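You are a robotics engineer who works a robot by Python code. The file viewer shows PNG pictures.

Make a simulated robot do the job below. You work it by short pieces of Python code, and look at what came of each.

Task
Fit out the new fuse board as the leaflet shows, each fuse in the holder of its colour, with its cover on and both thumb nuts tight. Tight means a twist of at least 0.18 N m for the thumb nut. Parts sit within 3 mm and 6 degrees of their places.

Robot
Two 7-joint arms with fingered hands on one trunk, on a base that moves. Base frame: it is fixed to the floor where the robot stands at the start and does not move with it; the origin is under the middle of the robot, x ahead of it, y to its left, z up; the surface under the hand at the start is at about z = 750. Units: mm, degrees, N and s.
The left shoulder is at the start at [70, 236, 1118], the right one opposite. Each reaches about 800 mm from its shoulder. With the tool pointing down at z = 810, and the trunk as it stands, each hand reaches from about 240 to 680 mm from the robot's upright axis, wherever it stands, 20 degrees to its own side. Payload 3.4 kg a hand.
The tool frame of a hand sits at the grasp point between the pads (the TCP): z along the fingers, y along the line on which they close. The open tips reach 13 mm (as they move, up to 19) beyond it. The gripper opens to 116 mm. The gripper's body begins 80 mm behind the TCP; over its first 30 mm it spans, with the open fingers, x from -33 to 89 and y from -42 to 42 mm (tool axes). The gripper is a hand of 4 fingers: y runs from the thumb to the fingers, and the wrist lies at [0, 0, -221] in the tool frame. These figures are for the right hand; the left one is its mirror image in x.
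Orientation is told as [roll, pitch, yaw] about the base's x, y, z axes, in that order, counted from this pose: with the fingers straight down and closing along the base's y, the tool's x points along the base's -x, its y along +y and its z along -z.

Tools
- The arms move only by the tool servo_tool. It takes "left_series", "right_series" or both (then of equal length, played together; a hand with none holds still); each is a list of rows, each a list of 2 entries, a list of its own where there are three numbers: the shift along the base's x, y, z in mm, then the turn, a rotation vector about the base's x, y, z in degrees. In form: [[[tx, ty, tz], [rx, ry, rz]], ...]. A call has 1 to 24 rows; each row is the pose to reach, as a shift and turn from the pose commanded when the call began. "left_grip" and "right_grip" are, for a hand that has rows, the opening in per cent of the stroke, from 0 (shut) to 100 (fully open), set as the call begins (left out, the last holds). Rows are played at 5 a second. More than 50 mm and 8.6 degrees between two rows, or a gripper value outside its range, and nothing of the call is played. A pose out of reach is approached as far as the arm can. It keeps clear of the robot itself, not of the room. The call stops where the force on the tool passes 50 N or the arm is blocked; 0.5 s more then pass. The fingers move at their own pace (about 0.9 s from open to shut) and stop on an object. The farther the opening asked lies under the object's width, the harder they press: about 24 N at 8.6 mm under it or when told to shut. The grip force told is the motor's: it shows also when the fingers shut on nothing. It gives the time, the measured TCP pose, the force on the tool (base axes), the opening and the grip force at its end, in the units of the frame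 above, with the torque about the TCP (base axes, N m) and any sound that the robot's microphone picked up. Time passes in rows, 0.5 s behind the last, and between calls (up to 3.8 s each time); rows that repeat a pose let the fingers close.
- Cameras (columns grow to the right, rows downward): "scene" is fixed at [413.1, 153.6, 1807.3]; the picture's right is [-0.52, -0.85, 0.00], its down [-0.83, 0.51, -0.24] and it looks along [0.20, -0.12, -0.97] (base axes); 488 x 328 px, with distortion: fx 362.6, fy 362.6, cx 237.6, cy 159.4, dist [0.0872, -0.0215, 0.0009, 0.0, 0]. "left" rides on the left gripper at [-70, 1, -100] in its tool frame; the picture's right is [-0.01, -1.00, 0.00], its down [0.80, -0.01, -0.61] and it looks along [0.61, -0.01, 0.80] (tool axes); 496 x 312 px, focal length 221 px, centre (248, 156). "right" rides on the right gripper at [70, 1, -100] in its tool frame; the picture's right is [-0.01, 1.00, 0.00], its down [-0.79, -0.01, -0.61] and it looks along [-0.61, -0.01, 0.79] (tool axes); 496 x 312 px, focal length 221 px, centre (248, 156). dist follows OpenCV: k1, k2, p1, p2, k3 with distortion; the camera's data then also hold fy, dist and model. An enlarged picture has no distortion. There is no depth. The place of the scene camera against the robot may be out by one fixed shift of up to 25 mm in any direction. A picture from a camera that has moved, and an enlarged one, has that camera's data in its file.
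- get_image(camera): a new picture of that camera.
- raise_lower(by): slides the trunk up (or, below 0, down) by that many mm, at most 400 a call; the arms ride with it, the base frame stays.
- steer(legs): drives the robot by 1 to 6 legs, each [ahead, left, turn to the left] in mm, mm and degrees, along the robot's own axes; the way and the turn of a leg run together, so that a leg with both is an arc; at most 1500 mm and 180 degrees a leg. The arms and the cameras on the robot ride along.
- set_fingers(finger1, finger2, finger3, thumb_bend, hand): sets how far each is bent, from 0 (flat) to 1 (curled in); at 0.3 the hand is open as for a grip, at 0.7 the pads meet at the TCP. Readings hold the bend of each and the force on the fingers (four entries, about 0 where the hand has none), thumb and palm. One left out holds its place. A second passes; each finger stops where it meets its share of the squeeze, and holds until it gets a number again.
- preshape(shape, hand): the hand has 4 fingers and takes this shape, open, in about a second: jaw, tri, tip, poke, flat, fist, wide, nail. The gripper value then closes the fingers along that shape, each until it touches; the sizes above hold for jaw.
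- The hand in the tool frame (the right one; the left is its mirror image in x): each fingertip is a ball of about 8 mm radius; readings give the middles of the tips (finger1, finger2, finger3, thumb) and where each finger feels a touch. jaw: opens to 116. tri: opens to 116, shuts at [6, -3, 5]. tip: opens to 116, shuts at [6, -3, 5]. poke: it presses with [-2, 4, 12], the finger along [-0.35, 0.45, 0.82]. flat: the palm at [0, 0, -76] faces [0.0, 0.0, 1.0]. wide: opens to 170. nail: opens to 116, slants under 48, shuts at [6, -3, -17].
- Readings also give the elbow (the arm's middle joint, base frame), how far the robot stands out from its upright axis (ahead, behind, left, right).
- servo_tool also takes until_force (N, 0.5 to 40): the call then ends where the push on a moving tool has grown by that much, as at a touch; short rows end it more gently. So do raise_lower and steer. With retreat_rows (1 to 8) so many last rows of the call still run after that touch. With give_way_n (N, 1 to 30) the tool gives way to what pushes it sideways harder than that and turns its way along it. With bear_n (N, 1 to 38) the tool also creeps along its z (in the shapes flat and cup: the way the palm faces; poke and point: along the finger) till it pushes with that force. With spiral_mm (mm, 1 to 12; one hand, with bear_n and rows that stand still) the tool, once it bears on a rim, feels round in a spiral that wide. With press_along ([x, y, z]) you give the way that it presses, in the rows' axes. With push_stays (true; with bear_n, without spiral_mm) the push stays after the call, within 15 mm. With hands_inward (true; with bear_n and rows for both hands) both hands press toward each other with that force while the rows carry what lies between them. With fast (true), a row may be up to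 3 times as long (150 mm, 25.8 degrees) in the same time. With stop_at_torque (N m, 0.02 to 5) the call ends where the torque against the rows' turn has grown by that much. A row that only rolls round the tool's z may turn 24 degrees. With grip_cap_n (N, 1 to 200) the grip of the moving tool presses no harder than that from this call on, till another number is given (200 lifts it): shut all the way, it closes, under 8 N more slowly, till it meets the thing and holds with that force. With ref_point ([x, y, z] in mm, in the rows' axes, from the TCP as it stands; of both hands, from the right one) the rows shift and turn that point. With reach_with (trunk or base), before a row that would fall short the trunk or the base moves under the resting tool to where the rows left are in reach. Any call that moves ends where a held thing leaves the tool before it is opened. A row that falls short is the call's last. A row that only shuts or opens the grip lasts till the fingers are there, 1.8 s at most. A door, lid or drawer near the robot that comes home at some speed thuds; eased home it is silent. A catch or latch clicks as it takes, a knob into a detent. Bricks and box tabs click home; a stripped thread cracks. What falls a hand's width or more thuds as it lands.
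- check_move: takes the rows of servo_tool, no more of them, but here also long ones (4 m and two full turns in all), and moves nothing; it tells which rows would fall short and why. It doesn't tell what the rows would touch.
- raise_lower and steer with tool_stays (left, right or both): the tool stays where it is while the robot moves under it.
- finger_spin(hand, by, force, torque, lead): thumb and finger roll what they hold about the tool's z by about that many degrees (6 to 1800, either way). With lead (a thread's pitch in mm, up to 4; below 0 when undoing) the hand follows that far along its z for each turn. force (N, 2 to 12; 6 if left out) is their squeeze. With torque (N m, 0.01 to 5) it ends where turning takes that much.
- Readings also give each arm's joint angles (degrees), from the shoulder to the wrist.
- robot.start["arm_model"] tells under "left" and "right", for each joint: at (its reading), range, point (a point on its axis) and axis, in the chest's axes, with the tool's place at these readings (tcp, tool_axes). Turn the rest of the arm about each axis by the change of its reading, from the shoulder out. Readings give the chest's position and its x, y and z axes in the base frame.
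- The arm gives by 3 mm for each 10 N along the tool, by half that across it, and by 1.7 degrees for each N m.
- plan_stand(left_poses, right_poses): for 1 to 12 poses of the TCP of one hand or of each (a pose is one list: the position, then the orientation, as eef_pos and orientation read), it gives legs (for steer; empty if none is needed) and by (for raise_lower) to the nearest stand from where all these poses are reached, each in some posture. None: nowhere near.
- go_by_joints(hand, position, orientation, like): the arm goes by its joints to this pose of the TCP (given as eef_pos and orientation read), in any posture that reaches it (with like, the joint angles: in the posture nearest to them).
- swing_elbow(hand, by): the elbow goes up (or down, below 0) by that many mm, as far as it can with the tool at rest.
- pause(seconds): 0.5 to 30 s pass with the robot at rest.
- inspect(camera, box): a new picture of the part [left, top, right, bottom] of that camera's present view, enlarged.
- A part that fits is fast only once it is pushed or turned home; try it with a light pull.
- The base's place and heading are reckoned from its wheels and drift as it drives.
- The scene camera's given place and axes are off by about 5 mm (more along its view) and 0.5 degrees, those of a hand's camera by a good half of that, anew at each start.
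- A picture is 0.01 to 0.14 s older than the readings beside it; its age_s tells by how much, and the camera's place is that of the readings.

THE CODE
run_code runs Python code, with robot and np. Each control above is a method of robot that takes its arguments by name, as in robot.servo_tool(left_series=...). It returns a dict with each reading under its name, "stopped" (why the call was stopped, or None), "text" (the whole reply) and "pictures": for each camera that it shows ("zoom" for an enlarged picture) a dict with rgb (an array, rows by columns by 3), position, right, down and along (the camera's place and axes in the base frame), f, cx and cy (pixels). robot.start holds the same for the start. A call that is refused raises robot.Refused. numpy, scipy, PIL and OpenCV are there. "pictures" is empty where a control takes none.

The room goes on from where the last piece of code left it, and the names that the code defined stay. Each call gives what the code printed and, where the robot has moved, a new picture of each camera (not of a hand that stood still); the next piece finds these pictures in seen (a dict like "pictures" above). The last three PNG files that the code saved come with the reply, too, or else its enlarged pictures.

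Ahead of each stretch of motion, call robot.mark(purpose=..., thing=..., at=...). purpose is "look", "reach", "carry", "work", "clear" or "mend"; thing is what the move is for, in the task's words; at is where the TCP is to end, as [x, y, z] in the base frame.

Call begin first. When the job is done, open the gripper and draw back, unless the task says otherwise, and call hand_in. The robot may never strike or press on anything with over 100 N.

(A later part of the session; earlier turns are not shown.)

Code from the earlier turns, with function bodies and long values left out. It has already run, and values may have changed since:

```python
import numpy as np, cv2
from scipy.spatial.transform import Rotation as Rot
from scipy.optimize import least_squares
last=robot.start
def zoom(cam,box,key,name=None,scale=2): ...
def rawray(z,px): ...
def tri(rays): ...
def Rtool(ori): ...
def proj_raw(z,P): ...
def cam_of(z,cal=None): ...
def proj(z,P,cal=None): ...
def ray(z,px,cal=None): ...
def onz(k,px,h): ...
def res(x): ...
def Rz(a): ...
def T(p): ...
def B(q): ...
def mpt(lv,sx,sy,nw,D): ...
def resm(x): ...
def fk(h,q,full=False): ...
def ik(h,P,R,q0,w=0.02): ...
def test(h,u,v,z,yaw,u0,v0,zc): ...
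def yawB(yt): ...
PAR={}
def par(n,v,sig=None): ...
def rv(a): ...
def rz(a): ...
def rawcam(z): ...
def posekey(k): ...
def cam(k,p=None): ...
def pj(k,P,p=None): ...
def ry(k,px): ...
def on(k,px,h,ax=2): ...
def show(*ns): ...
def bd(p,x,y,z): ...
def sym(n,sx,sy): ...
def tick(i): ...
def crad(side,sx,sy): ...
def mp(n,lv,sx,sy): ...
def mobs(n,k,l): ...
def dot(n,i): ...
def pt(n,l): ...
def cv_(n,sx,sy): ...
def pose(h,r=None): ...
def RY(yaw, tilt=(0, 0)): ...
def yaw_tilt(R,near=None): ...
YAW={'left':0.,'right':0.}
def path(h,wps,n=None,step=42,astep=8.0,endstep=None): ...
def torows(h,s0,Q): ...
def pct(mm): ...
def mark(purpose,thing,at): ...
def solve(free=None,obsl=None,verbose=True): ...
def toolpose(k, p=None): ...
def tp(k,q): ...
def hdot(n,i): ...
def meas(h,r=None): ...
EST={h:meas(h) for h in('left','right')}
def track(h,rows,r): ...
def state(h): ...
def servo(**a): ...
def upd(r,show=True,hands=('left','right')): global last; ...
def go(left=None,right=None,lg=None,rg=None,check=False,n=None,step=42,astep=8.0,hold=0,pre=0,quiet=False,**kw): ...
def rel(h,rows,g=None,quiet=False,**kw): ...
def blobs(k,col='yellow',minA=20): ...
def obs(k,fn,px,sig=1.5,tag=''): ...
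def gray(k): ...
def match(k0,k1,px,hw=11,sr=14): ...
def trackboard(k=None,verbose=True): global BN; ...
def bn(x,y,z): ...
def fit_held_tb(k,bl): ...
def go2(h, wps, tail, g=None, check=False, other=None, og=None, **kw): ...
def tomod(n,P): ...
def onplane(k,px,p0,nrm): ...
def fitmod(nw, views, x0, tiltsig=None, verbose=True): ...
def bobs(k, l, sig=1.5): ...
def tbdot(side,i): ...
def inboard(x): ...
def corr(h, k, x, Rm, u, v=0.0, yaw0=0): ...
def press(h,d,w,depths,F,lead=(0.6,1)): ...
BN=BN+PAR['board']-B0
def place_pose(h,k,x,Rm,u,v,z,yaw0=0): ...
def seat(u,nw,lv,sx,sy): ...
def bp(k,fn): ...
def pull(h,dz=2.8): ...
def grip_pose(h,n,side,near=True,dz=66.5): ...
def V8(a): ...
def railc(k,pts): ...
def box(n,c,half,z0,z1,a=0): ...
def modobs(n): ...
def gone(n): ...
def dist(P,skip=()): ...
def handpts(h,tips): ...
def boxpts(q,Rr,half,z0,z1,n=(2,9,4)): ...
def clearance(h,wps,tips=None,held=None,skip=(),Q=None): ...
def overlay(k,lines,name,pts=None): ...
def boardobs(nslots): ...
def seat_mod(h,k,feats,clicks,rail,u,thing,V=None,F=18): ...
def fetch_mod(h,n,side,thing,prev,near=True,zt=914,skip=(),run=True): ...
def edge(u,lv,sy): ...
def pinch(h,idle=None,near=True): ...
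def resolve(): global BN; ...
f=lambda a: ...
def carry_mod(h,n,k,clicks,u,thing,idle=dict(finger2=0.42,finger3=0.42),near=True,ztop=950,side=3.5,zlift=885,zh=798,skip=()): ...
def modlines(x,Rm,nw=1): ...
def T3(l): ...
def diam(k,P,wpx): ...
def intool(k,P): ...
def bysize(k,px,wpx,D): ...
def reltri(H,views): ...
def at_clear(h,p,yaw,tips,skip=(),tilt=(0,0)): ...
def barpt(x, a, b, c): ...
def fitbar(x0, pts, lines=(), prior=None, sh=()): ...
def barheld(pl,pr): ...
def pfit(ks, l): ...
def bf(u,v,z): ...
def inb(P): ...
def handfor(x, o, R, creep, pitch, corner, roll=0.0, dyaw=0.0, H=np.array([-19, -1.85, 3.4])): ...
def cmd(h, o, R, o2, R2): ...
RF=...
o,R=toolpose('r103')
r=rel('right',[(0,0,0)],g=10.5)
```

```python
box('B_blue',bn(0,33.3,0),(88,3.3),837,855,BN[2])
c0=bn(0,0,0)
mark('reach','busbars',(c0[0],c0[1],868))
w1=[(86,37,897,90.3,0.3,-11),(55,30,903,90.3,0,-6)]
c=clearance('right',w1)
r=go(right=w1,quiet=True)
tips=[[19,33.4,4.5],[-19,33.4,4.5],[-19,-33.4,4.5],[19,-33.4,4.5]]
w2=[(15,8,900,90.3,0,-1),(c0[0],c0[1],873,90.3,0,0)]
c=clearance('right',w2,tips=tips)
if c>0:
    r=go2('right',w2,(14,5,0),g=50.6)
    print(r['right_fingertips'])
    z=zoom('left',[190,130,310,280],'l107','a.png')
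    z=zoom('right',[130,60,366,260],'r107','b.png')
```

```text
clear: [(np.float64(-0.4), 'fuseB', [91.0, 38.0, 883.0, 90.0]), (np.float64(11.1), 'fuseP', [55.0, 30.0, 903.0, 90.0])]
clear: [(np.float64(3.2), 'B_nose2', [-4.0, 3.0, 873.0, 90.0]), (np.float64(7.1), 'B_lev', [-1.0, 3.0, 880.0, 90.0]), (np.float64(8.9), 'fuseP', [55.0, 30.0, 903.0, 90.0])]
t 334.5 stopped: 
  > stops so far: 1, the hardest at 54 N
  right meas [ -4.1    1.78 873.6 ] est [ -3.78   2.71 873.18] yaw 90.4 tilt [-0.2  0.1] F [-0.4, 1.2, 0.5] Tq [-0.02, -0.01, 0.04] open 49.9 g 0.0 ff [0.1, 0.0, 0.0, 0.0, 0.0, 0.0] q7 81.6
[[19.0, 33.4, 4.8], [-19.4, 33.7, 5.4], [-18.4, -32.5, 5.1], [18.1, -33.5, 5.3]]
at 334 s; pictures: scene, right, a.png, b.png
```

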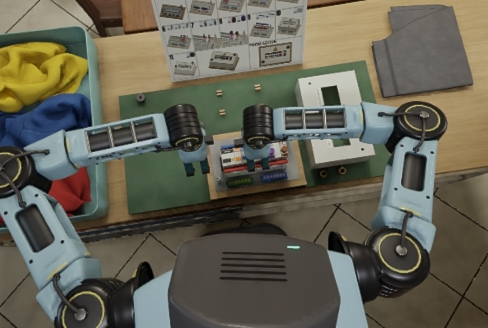

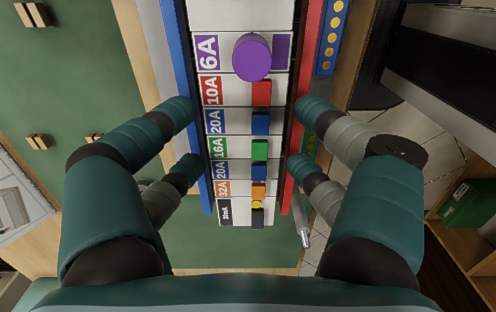

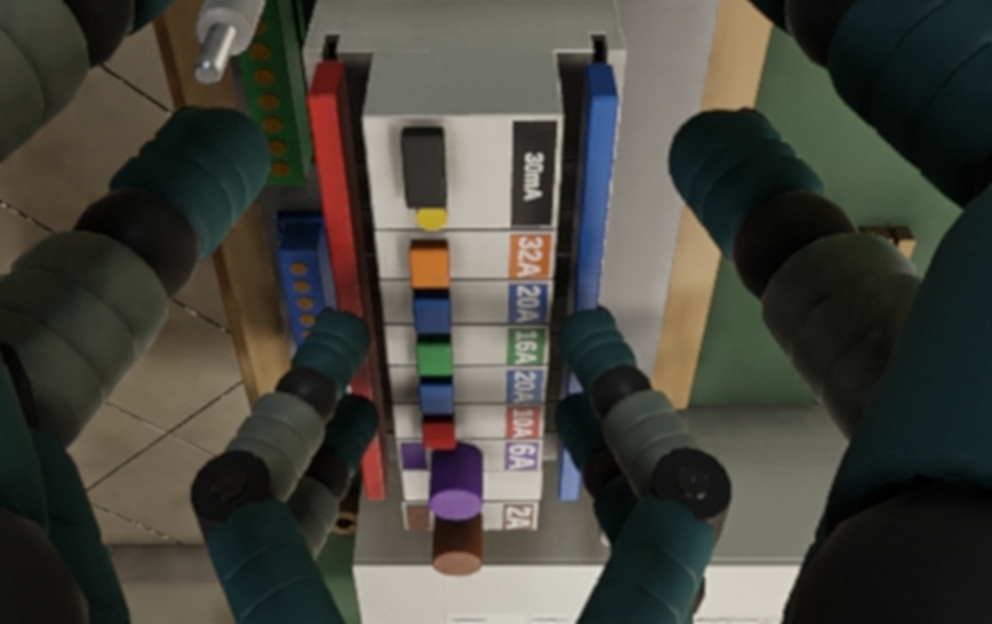

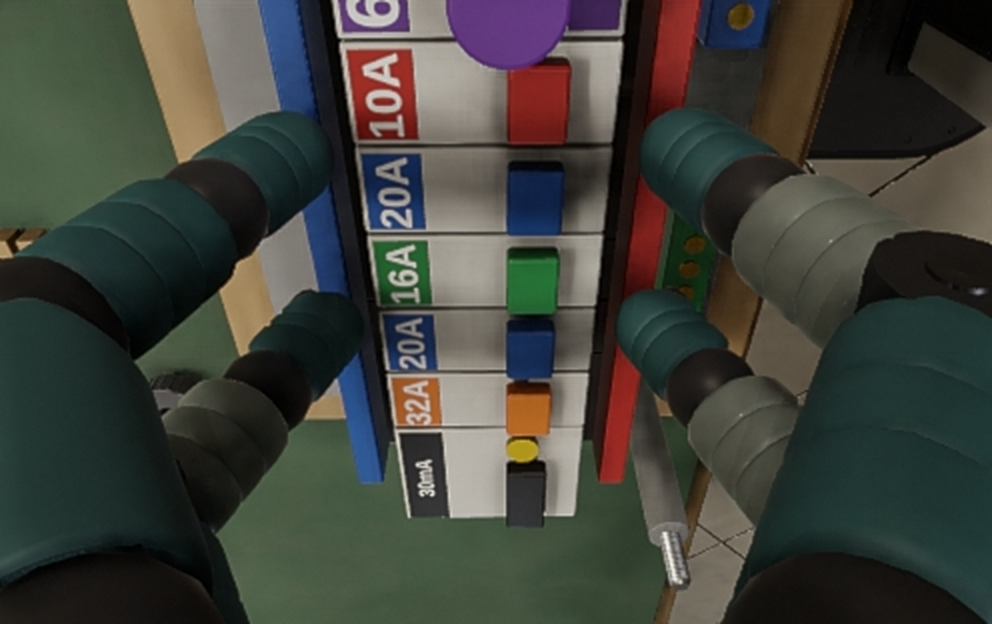

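```python
mark('work','busbars',(c0[0],c0[1],863))
r=rel('right',[(0,0.3,-z_) for z_ in (3,6,8,10,12,14,16,18,20)],until_force=32)
print(r['right_fingertips'])
z=zoom('left',[215,125,295,205],'l108','a.png')
z=zoom('right',[130,60,366,260],'r108','b.png')
```

```text
t 337.2 stopped: stopped in row 9 (right hand): the force on the tool changed by as much as was asked; the commanded pose now lies on the row's line, as far along as t
  > heard: snap, snap
  > stops so far: 1, the hardest at 54 N
  right meas [ -3.97   2.49 866.  ] est [ -3.78   3.01 866.  ] yaw 90.6 tilt [0.9  0.21] F [-3.0, -0.7, 4.6] Tq [0.02, -0.11, 0.05] open 51.3 g 0.1 ff [1.3, 1.8, 4.3, 0.1, 0.0, 0.1] q7 81.8
[[19.0, 34.0, 4.9], [-19.5, 34.2, 5.3], [-18.4, -32.5, 5.1], [19.0, -33.5, 5.3]]
at 337 s; pictures: scene, right, a.png, b.png
```

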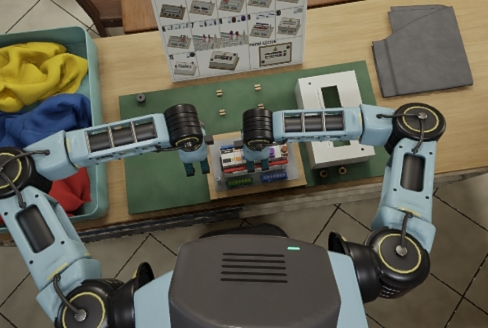

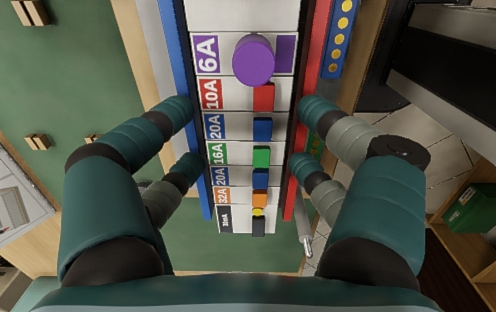

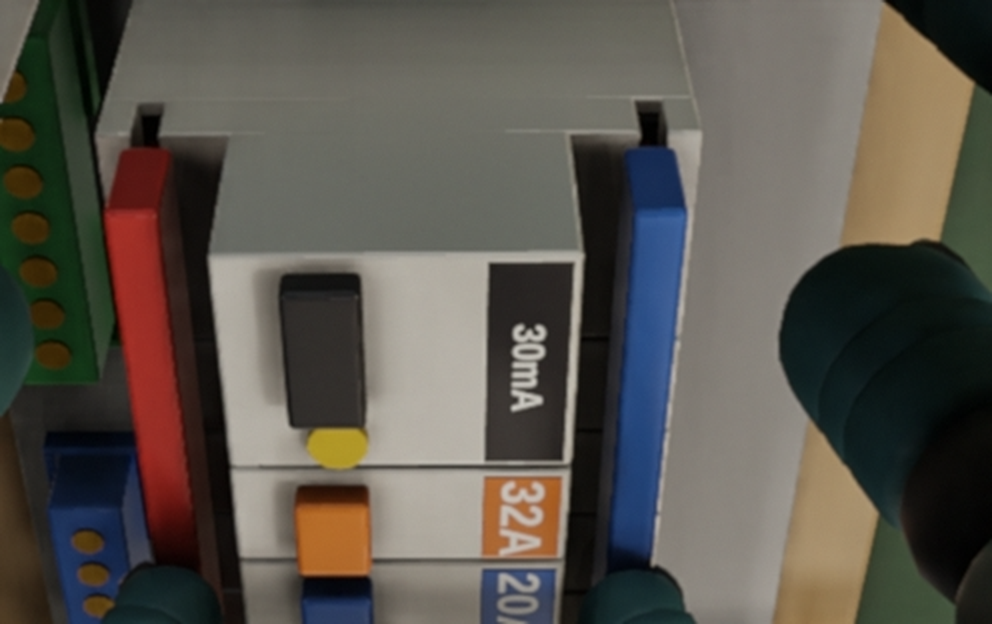

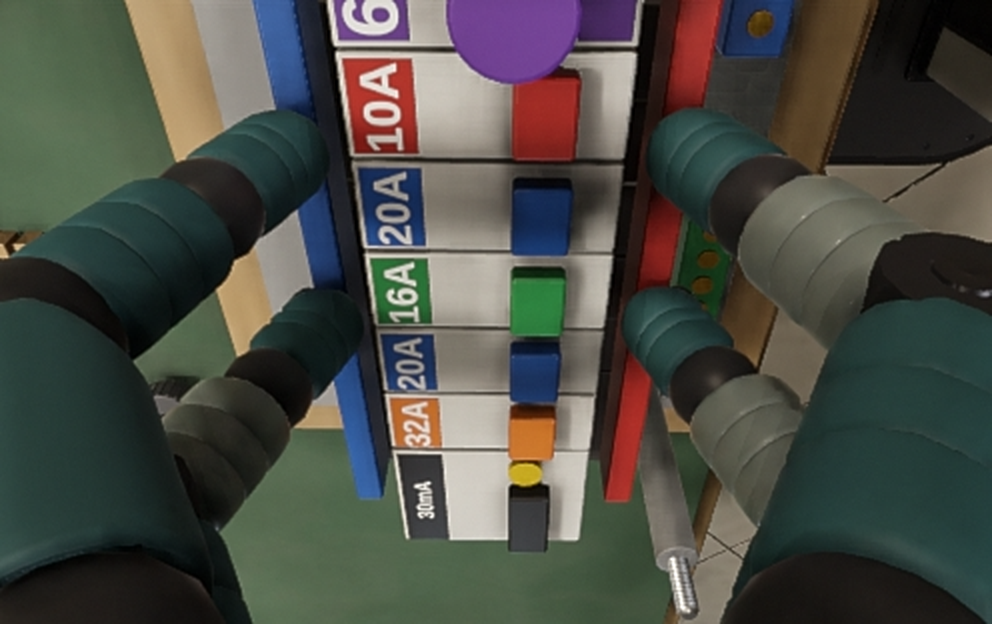

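```python
z=zoom('scene',[160,20,310,85],'s110','a.png')
z=zoom('scene',[262,36,310,68],'s111','b.png')
z=zoom('scene',[280,60,390,185],'s112','c.png')
print(PAR['cov'],PAR['covd'],PAR['covw'],PAR['covh'],PAR['post'],PAR['wood'],PAR['plate'],PAR['mat'])
```

```text
[242.38  82.75 -89.86 838.61] [127.77  81.81] [90.91 23.69] [108.19  51.94] [108.21  52.11 871.54] [139.46  94.24 781.14] [121.71  75.58 784.99] [762.85]
at 337 s; pictures: a.png, b.png, c.png
```

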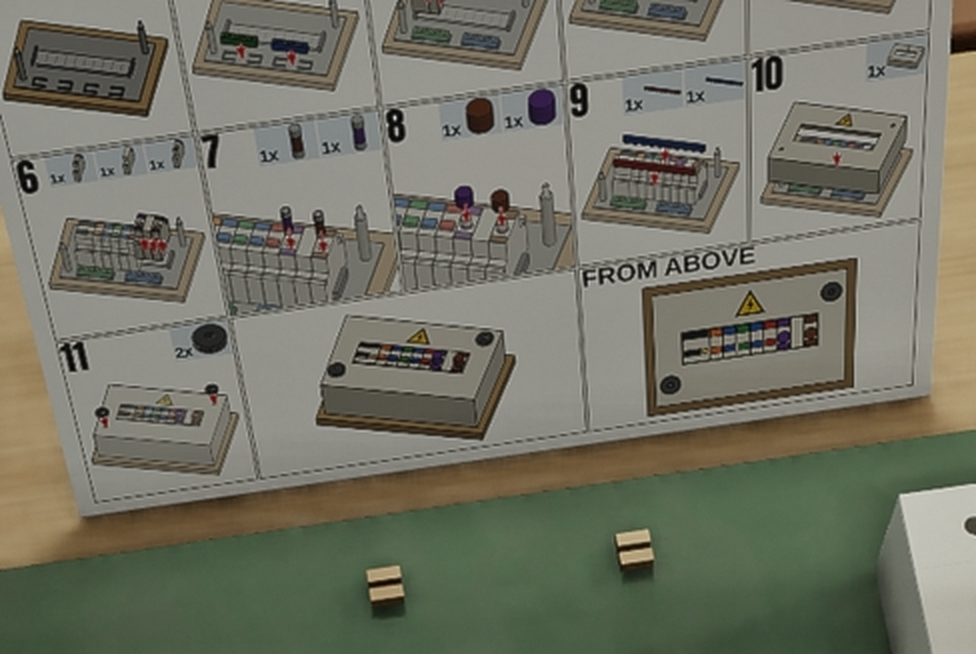

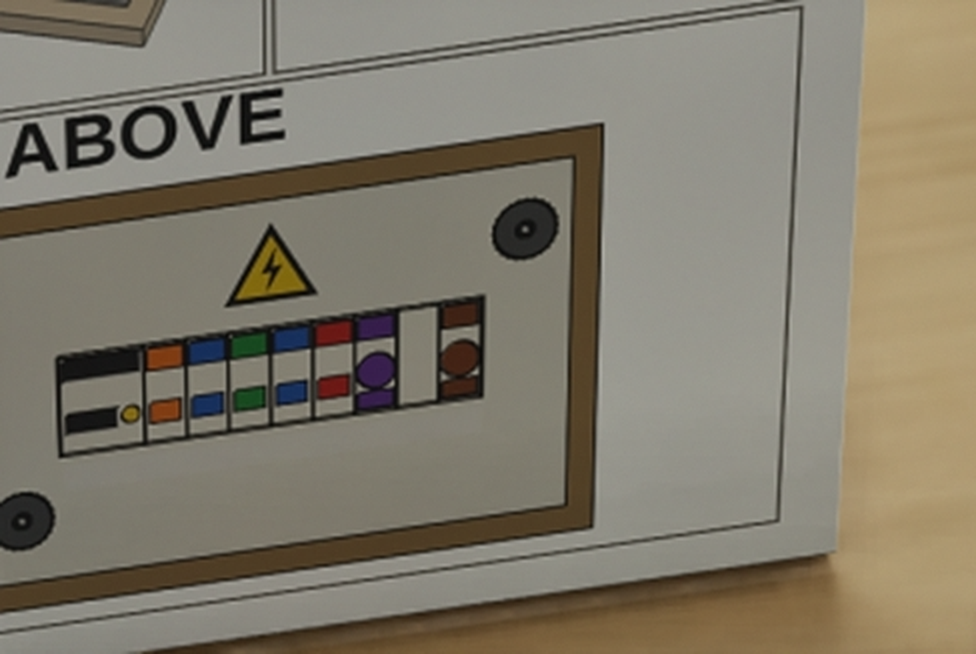

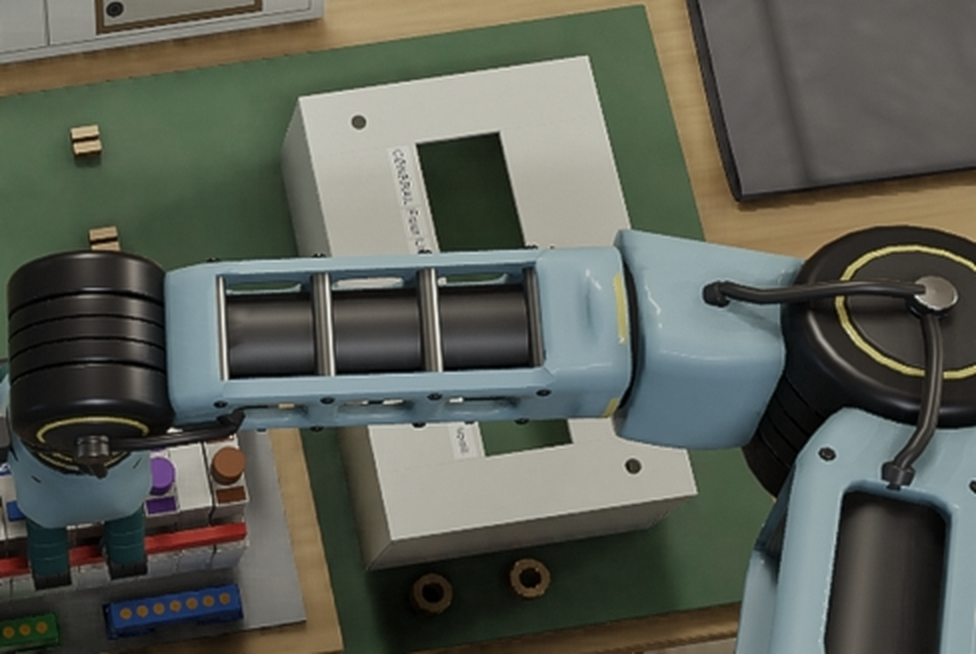

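```python
wr=[(0,5,890,88,0,0),(40,20,912,75,0,0),(170,65,905,25,0,0),(242.4,82.7,862,0.14,0,0)]
wl=[(-200,70,925,90),(-295,220,880,90),(-313.5,252.5,835,90)]
go(left=wl,right=wr,check=True)
go(right=wr+[(242.4,82.7,814,0.14)],check=True)
go(right=[(242.4,82.7,900,0.14),(242.4,82.7,965,0.14),(120,40,965,60),(-3.6,3.1,965,90.3),(-3.6,3.1,833,90.3)],check=True,step=60,astep=14)
go(left=wl+[(-313.5,252.5,777.5,90)],check=True)
clearance('right',wr);clearance('left',wl)
```

```text
13 rows; ['every row is in reach']
15 rows; ['every row is in reach']
18 rows; ['every row is in reach']
11 rows; ['left hand would fall short: row 11 (row 11: the arm is stretched; short by 14.0 mm and 0.0 degrees; the last pose is in reach with the trunk moved by -50.0 mm; with reach_with the robot looks for a place from which the rows are in reach)']
clear: [(np.float64(-0.3), 'B_red', [-4.0, 3.0, 869.0, 90.0]), (np.float64(4.1), 'B_nose2', [-3.0, 3.0, 876.0, 90.0]), (np.float64(7.4), 'B_lev', [-2.0, 4.0, 882.0, 89.0]), (np.float64(7.7), 'cover', [242.0, 83.0, 862.0, 0.0])]
clear: [(np.float64(21.3), 'leaf2', [-311.0, 248.0, 842.0, 90.0]), (np.float64(47.1), 'B_post-1', [-151.0, 5.0, 930.0, 90.0]), (np.float64(88.8), 'B_nose2', [-191.0, 58.0, 926.0, 90.0]), (np.float64(129.9), 'B_blue', [-231.0, 116.0, 918.0, 90.0])]
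at 337 s; pictures: scene
```

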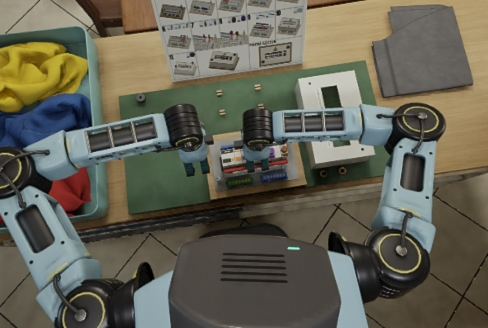

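```python
wr=[(-3.5,3,888,90.3,0,0),(40,20,915,75,0,0),(170,65,905,25,0,0),(242.4,82.7,864,0.14,0,0)]
c=clearance('right',wr,skip=('B_red','B_blue'))
mark('reach','cover',(242.4,82.7,815))
if c>0:
    r=go2('right',wr,(10,3,0),other=wl,og=26)
    r=upd(robot.preshape(shape='wide',hand='right'),hands=['right'])
    print(r['right_fingertips'],r['left_fingertips'])
    z=zoom('right',[0,0,496,312],'r113','a.png')
    z=zoom('left',[170,80,326,220],'l113','b.png')
```

```text
clear: [(np.float64(1.1), 'B_nose2', [-4.0, 3.0, 869.0, 91.0]), (np.float64(9.7), 'cover', [242.0, 83.0, 864.0, 0.0]), (np.float64(12.5), 'B_lev', [-3.0, 3.0, 888.0, 90.0]), (np.float64(19.7), 'fuseP', [5.0, 6.0, 902.0, 87.0])]
t 341.7 stopped: 
  > stops so far: 1, the hardest at 54 N
  right meas [242.4   81.91 862.  ] est [242.4   82.46 863.4 ] yaw -0.3 tilt [-0.09  1.1 ] F [-0.5, 0.2, -0.4] Tq [0.01, -0.01, -0.01] open 50.0 g 0.0 ff [0.1, 0.0, 0.0, 0.1, 0.0, 0.0] q7 126.5
  left meas [-315.01  252.3   833.7 ] est [-313.95  252.44  834.61] yaw 90.1 tilt [-0.1 -0.3] F [0.5, 0.1, -0.3] Tq [-0.04, 0.0, 0.01] open 25.9 g 0.0 ff [0.0, 0.0, 0.0, 0.0, 0.0, 0.1] q7 18.4
t 342.6 stopped: 
  > stops so far: 1, the hardest at 54 N
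  right meas [242.44  81.82 862.  ] est [242.4   82.46 863.4 ] yaw -0.2 tilt [0.  1.2] F [0.3, 1.6, 0.7] Tq [0.01, 0.01, -0.01] open 169.1 g 0.0 ff [0.1, 0.0, 0.1, 0.0, 0.0, 0.0] q7 126.5
[[19.7, 92.2, -11.2], [-19.1, 92.7, -12.1], [-18.8, -93.7, -12.2], [18.9, -91.8, -10.2]] [[-18.7, 20.1, 4.8], [18.5, 21.2, 4.5], [18.8, -20.9, 5.1], [-17.8, -20.5, 3.6]]
at 343 s; pictures: scene, right, left, a.png, b.png
```

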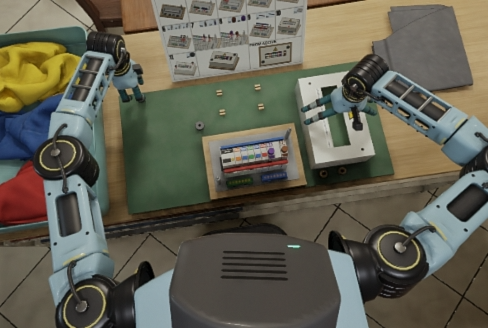

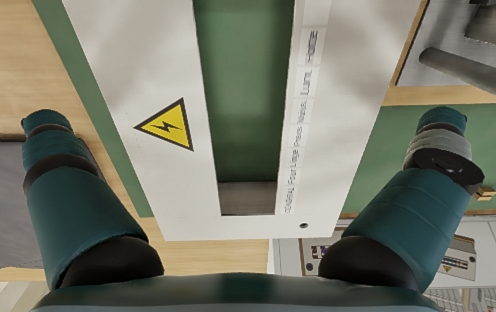

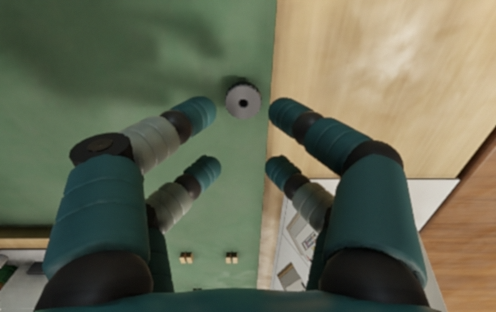

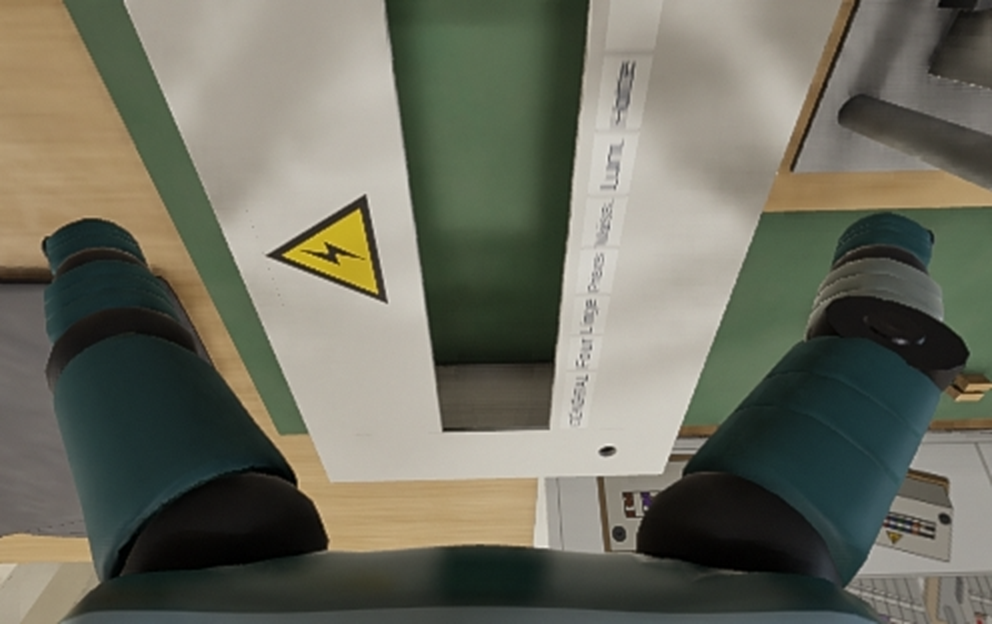

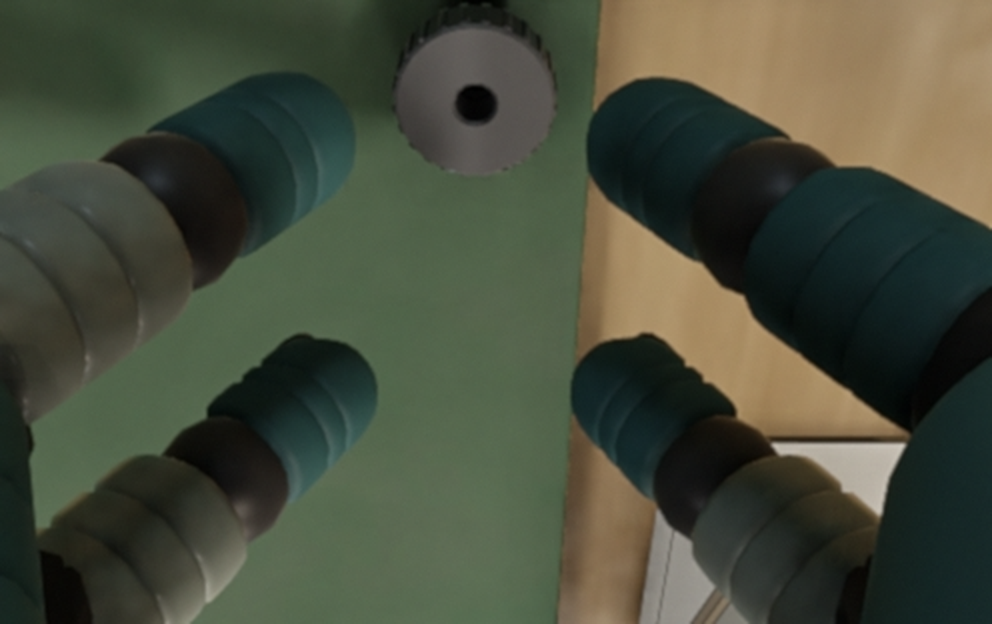

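```python
CD,CW,CH=PAR['covd'],PAR['covw'],PAR['covh']
def cpt(x,d,sx,sy,dz=0): return x[:3]+rv(x[3:])@np.array([sx*d[0],sy*d[1],-dz])
def fitcov(x0,pts,lines=(),prior=None):
    def f(x):
        R_=[]
        for k,a,px,sg in pts:R_+=list((pj(k,cpt(x,*a))[0]-px)/sg)
        for k,(d,sy),px,sg in lines:
            p=pj(k,np.array([cpt(x,d,-1,sy),cpt(x,d,0.2,sy)]));e=p[1]-p[0];e/=np.linalg.norm(e);q=np.array(px)-p[0];R_.append((e[0]*q[1]-e[1]*q[0])/sg)
        if prior is not None:R_+=list(prior(x))
        return np.array(R_)
    s_=least_squares(f,x0);C=np.linalg.pinv(s_.jac.T@s_.jac);print('cov',s_.x.round(2),'+-',np.sqrt(np.diag(C)).round(2),'\n res',s_.fun.round(1));return s_.x
xc=fitcov(np.array([242,82,838.6,0,0,-90.]),[('r113',(CD,-1,1),(330,482),1),('r113',(CD,-1,-1),(663,473),1),('r113',(CW,-1,1),(441,432),1),('r113',(CW,-1,-1),(551,429),1),('r113',(CH,-1,-1),(607,451),1)],
  [('r113',(CD,1),(126,0),1),('r113',(CD,-1),(842,0),1),('r113',(CW,1),(385,0),1.5),('r113',(CW,-1),(591,0),1.5)])
o,R=toolpose('r113');print(o,yaw_tilt(R,0))
Rc=rv(xc[3:]);print('cover in tool',R.T@(xc[:3]-o),'tool rel cover',Rot.from_matrix(R@RY(0).T@rz(-90)@Rc.T).as_rotvec(degrees=True))
print(state('right'))
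z=zoom('right',[10,95,90,175],'r114','a.png');z=zoom('right',[400,90,490,180],'r115','b.png');z=zoom('scene',[285,62,395,182],'s113','c.png')
```

```text
cov [241.76  81.57 838.19   0.38   0.01 -90.08] +- [0.16 0.65 0.24 0.21 0.21 0.09] 
 res [-0.3 -0.  -0.4  0.6  1.3 -0.5 -1.3 -0.1  0.9  0.   0.2  0.3  0.2 -0.6]
[242.77  82.44 859.52] (np.float64(-0.30252966157451056), array([-0.06,  1.02]))
cover in tool [ 0.85  0.63 21.34] tool rel cover [-0.32  1.26 -0.22]
[242.4   82.46 863.4    0.    -0.03   0.33]
at 343 s; pictures: a.png, b.png, c.png
```

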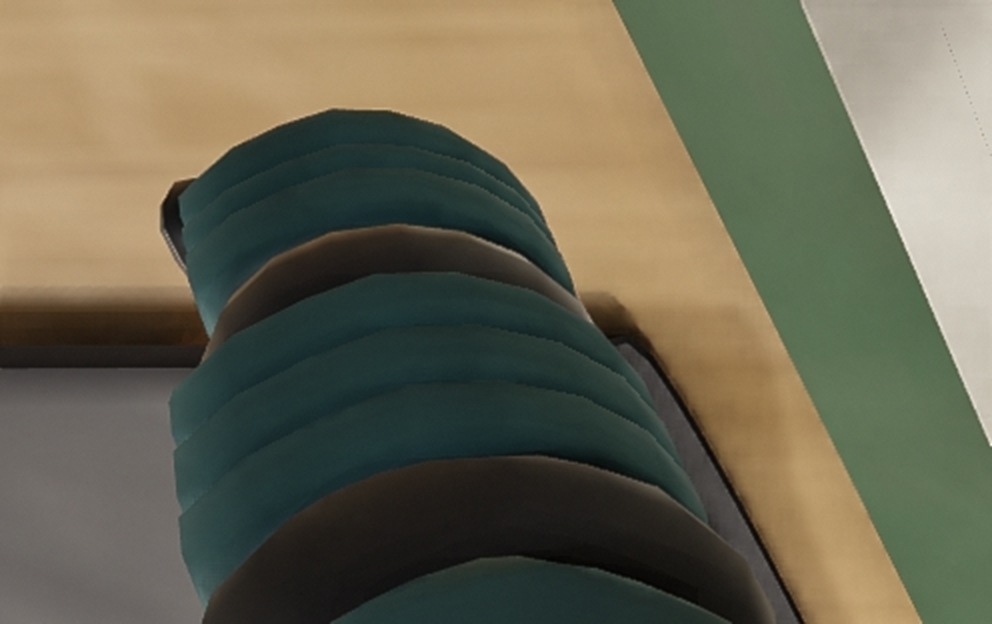

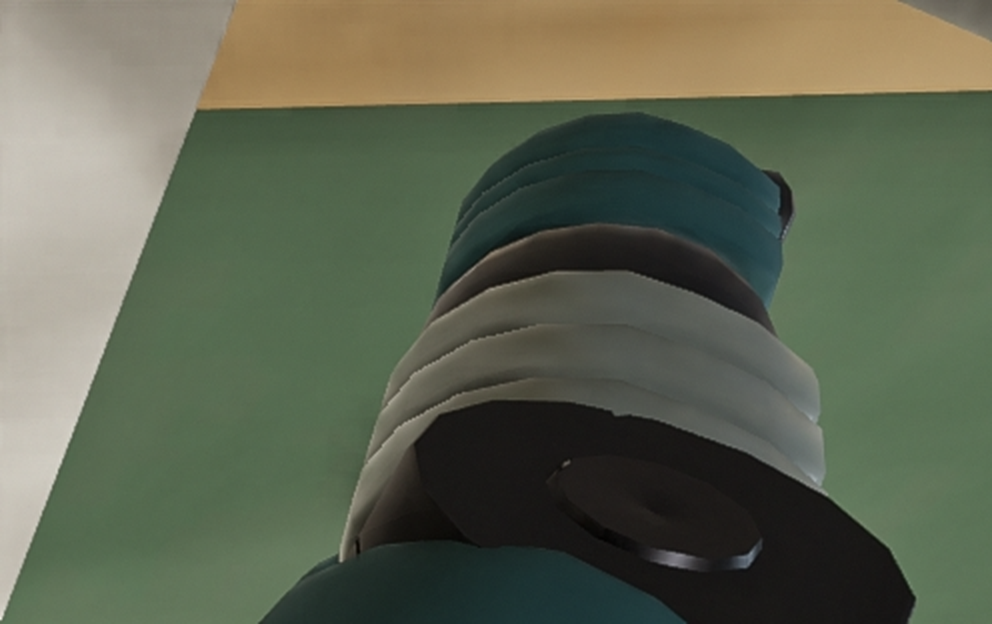

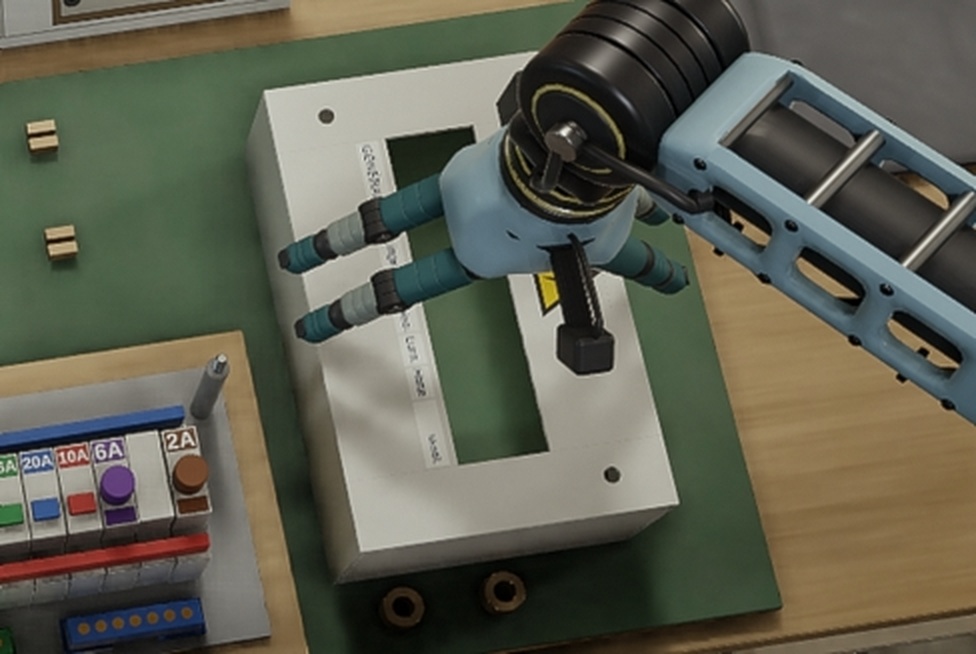

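```python
def onx(k,px,xx=19):
    o_,d=ry(k,px);o,R=toolpose(k);a=R.T@(o_-o);b=R.T@d;return a+b*(xx-a[0])/b[0]
for px in [(92,255),(102,290),(120,365),(215,530),(885,248),(875,295),(862,355),(745,525)]:print(px,onx('r113',px).round(1))
# scene view, far fingers on -u side
o,R=toolpose('r113')
def sx_(px,xx):
    o_,d=ry('s113',px);a=R.T@(o_-o);b=R.T@d;return a+b*(xx-a[0])/b[0]
for px in [(312,326),(343,312),(387,291),(460,265)]:print(px,sx_(px,19).round(1))
z=zoom('scene',[300,98,340,128],'s114','c.png')
print(last['right_finger bends'] if 'right_finger bends' in last else [k for k in last if k.startswith('right')])
```

```text
(92, 255) [ 19.  -91.6 -13. ]
(102, 290) [ 19.  -79.2 -27.3]
(120, 365) [ 19.  -60.6 -49.2]
(215, 530) [ 19.  -30.9 -76.7]
(885, 248) [ 19.   91.7 -11.8]
(875, 295) [ 19.   76.8 -30.4]
(862, 355) [ 19.   63.1 -47.6]
(745, 525) [ 19.   30.8 -76.3]
(312, 326) [ 19.   92.5 -16.4]
(343, 312) [ 19.   80.  -31.6]
(387, 291) [ 19.   63.3 -54.2]
(460, 265) [ 19.   33.8 -77.3]
['right_eef_pos', 'right_orientation', 'right_force', 'right_torque', 'right_opening', 'right_gripper_force', 'right_shape', 'right_bend', 'right_finger forces', 'right_fingertips', 'right_joint angles', 'right_elbow']
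at 343 s; pictures: c.png
```

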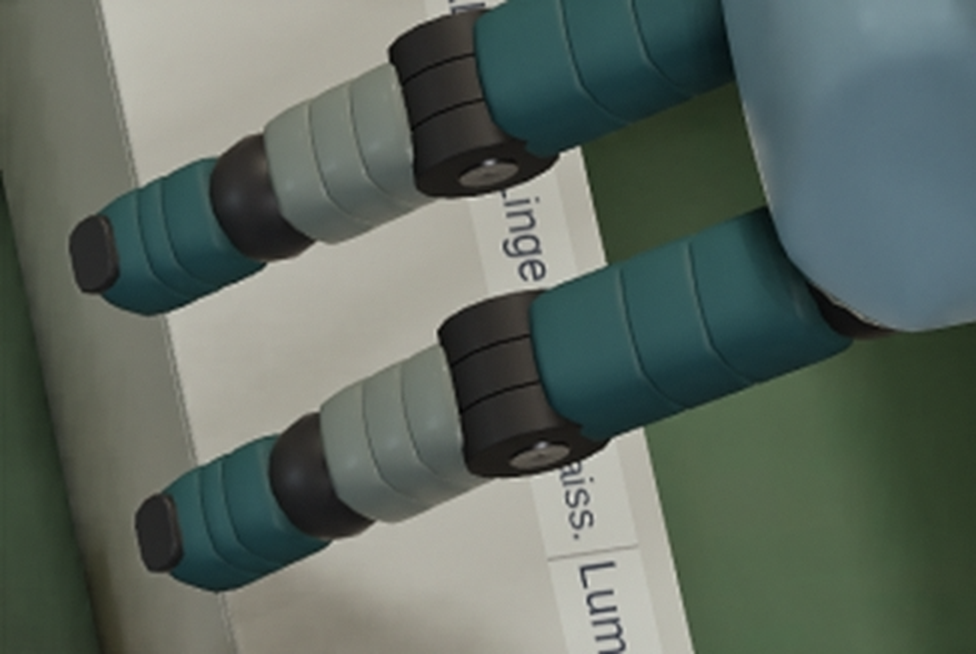

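```python
p_,R_=meas('right');EST['right']=(np.array([242.6,82.2,862.0]),RY(-0.27,(-0.05,1.05)));YAW['right']=0
tgt=np.array([241.8+52.75,81.9])+(np.array([242.6,82.2])-o[:2])
print(tgt)
r=upd(robot.preshape(shape='jaw',hand='right'),show=False)
print(r['right_fingertips'],r['right_opening'])
mark('reach','cover',(tgt[0],tgt[1],842))
r=go2('right',[(tgt[0],tgt[1],850,0.05,0,0)],(11,4,0),g=76,step=30)
print(r['right_fingertips'])
z=zoom('right',[0,0,496,312],'r116','a.png')
```

```text
[294.38  81.66]
[[19.3, 68.0, 3.6], [-19.9, 67.3, 3.9], [-19.1, -67.7, 4.6], [19.1, -66.3, 3.2]] 115.6
t 345.1 stopped: 
  > stops so far: 1, the hardest at 54 N
  right meas [294.55  82.9  849.9 ] est [294.43  82.03 849.97] yaw -0.1 tilt [-0.3  0.1] F [0.4, -0.1, -0.5] Tq [0.02, 0.0, -0.01] open 76.2 g 0.1 ff [0.0, 0.1, 0.0, 0.0, 0.0, 0.0] q7 118.4
[[18.7, 46.0, 5.0], [-19.1, 45.2, 5.3], [-18.3, -46.3, 4.9], [19.2, -47.0, 5.1]]
at 345 s; pictures: scene, right, a.png
```

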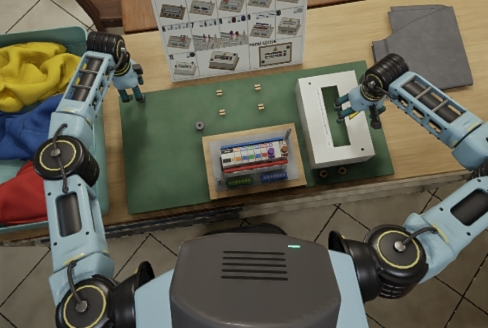

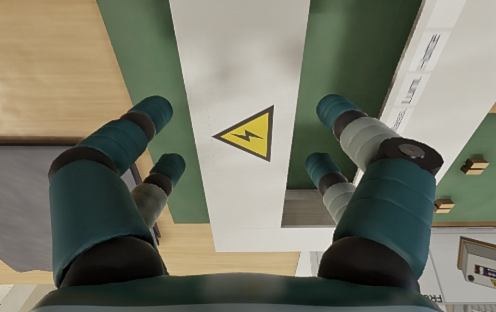

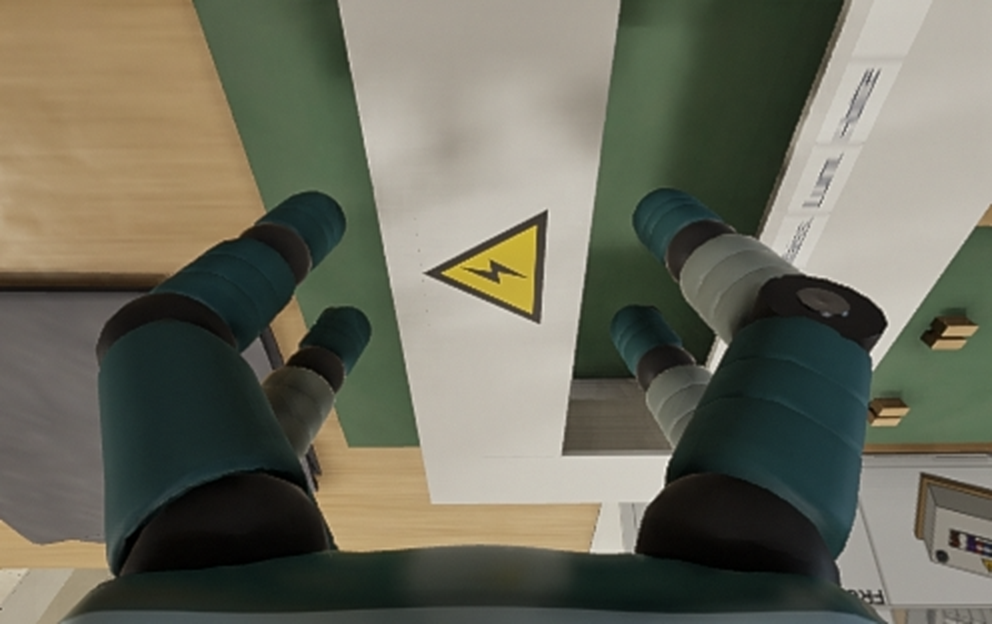

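```python
xc=fitcov(np.array([242,82,838.6,0,0,-90.]),[('r116',(CD,-1,1),(431,503),1),('r116',(CW,-1,1),(562,456),1)],
  [('r116',(CD,1),(338,0),1),('r116',(CW,1),(621,0),1),('r116',(CW,-1),(850,0),1.5),('r116',(CW,-1),(767,232),1.5),('r116',(CW,1),(589,250),1),('r116',(CD,1),(393,300),1)],prior=lambda x:x[3:5]/0.3)
o,R=toolpose('r116');print(o,yaw_tilt(R,0))
S=(CD[1]+CW[1])/2
print('strip mid in tool',R.T@(cpt(xc,(0,S),0,1)-o),'tool rel cover',Rot.from_matrix(R@RY(0).T@rz(-90)@rv(xc[3:]).T).as_rotvec(degrees=True))
z=zoom('right',[370,20,430,80],'r117','a.png')
z=zoom('right',[272,205,322,240],'r118','b.png')
z=zoom('scene',[300,70,320,90],'s118','c.png')
```

```text
cov [242.97  81.79 839.85   0.1    0.27 -89.99] +- [0.12 1.03 0.34 0.22 0.26 0.11] 
 res [ 0.4  0.6  0.1 -0.5  0.4 -0.2 -1.8  2.5  0.3 -0.4  0.3  0.9]
[294.67  83.17 848.06] (np.float64(-0.2884276943440227), array([-0.28,  0.01]))
strip mid in tool [ 1.33 -1.05  8.32] tool rel cover [-0.51 -0.1  -0.3 ]
at 345 s; pictures: a.png, b.png, c.png
```

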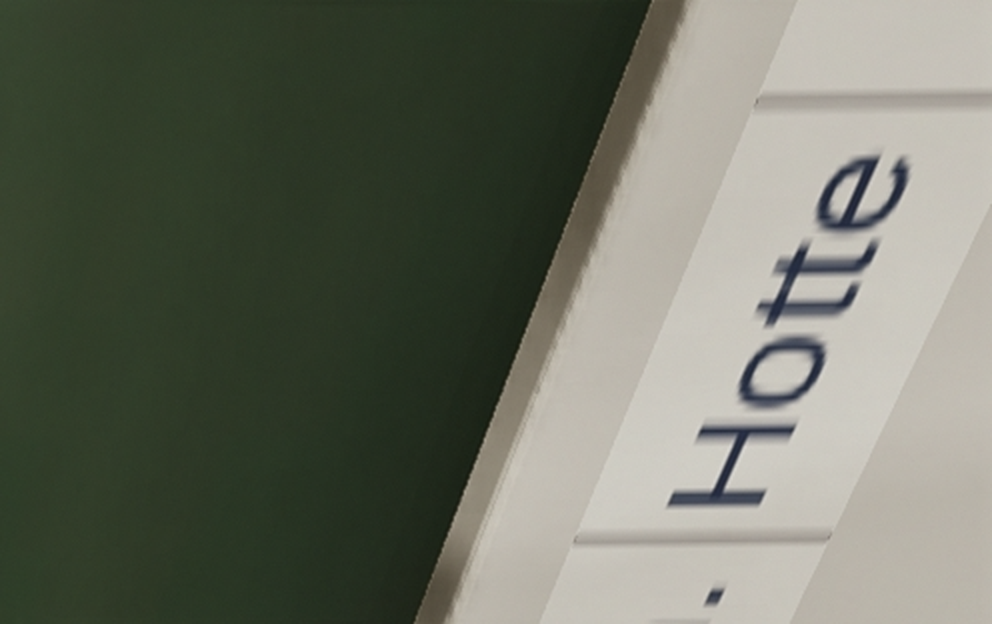

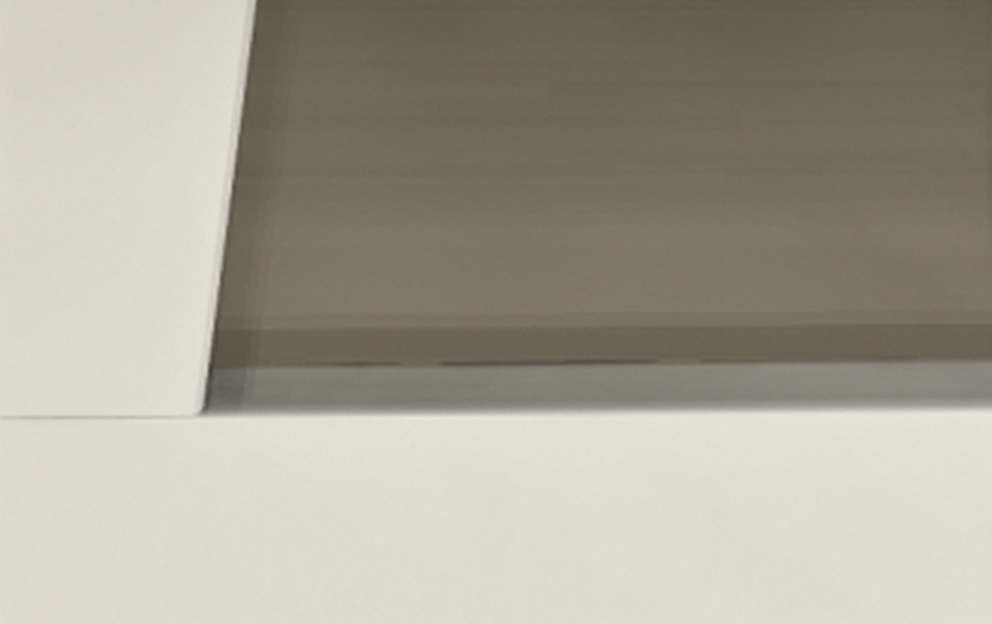

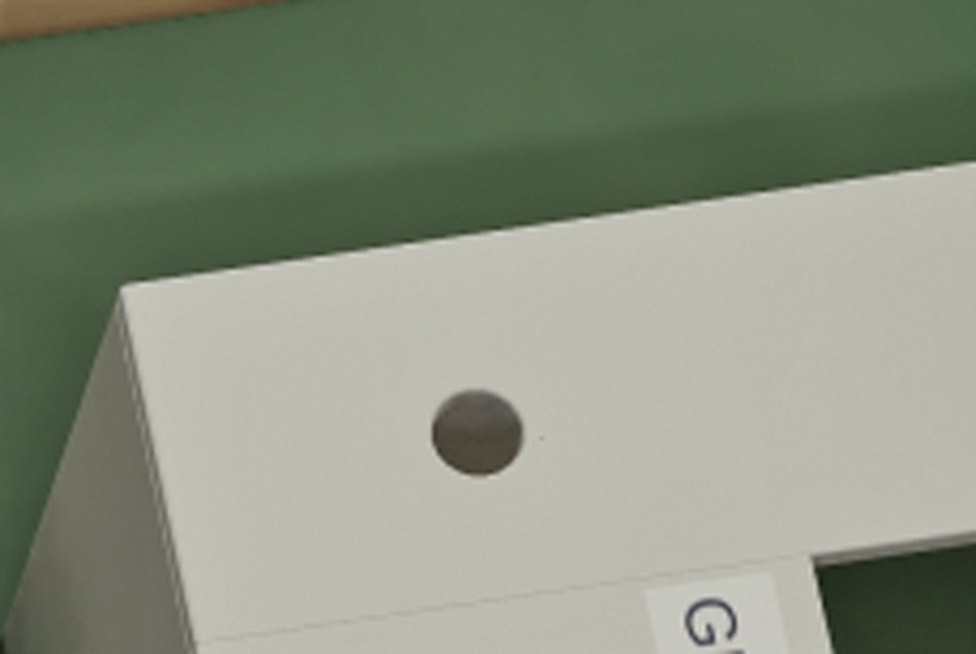

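```python
r=rel('right',[(0.8,-0.5,-3,0.2,0.2,0),(1.0,-0.8,-5.8,0.25,0.3,0),(1.0,-0.8,-6.9,0.25,0.3,0)],until_force=6)
z=zoom('right',[130,70,366,200],'r119')
r=rel('right',[(0,0,0),(0,0,0)],g=48)
print(r['right_fingertips'])
z=zoom('right',[130,70,366,200],'r120','a.png')
z=zoom('right',[280,85,340,135],'r121','b.png')
```

```text
t 346.1 stopped: 
  > stops so far: 1, the hardest at 54 N
  right meas [294.49  81.03 843.  ] est [295.15  81.17 843.05] yaw 0.5 tilt [0. 0.] F [0.5, -0.7, -0.2] Tq [0.01, 0.01, -0.01] open 75.9 g 0.1 ff [0.0, 0.1, 0.0, 0.0, 0.0, 0.0] q7 118.0
t 347.8 stopped: 
  > stops so far: 1, the hardest at 54 N
  right meas [294.62  80.97 842.7 ] est [294.99  81.11 842.94] yaw 0.5 tilt [0.1 0.1] F [-0.2, -0.2, 0.3] Tq [0.01, -0.03, -0.01] open 52.5 g 12.7 ff [12.8, 12.9, 12.9, 0.1, 13.0, 0.0] q7 117.9
[[18.7, 35.8, 5.5], [-17.9, 35.2, 5.1], [-18.9, -34.1, 6.0], [18.9, -33.7, 4.3]]
at 348 s; pictures: scene, right, a.png, b.png
```

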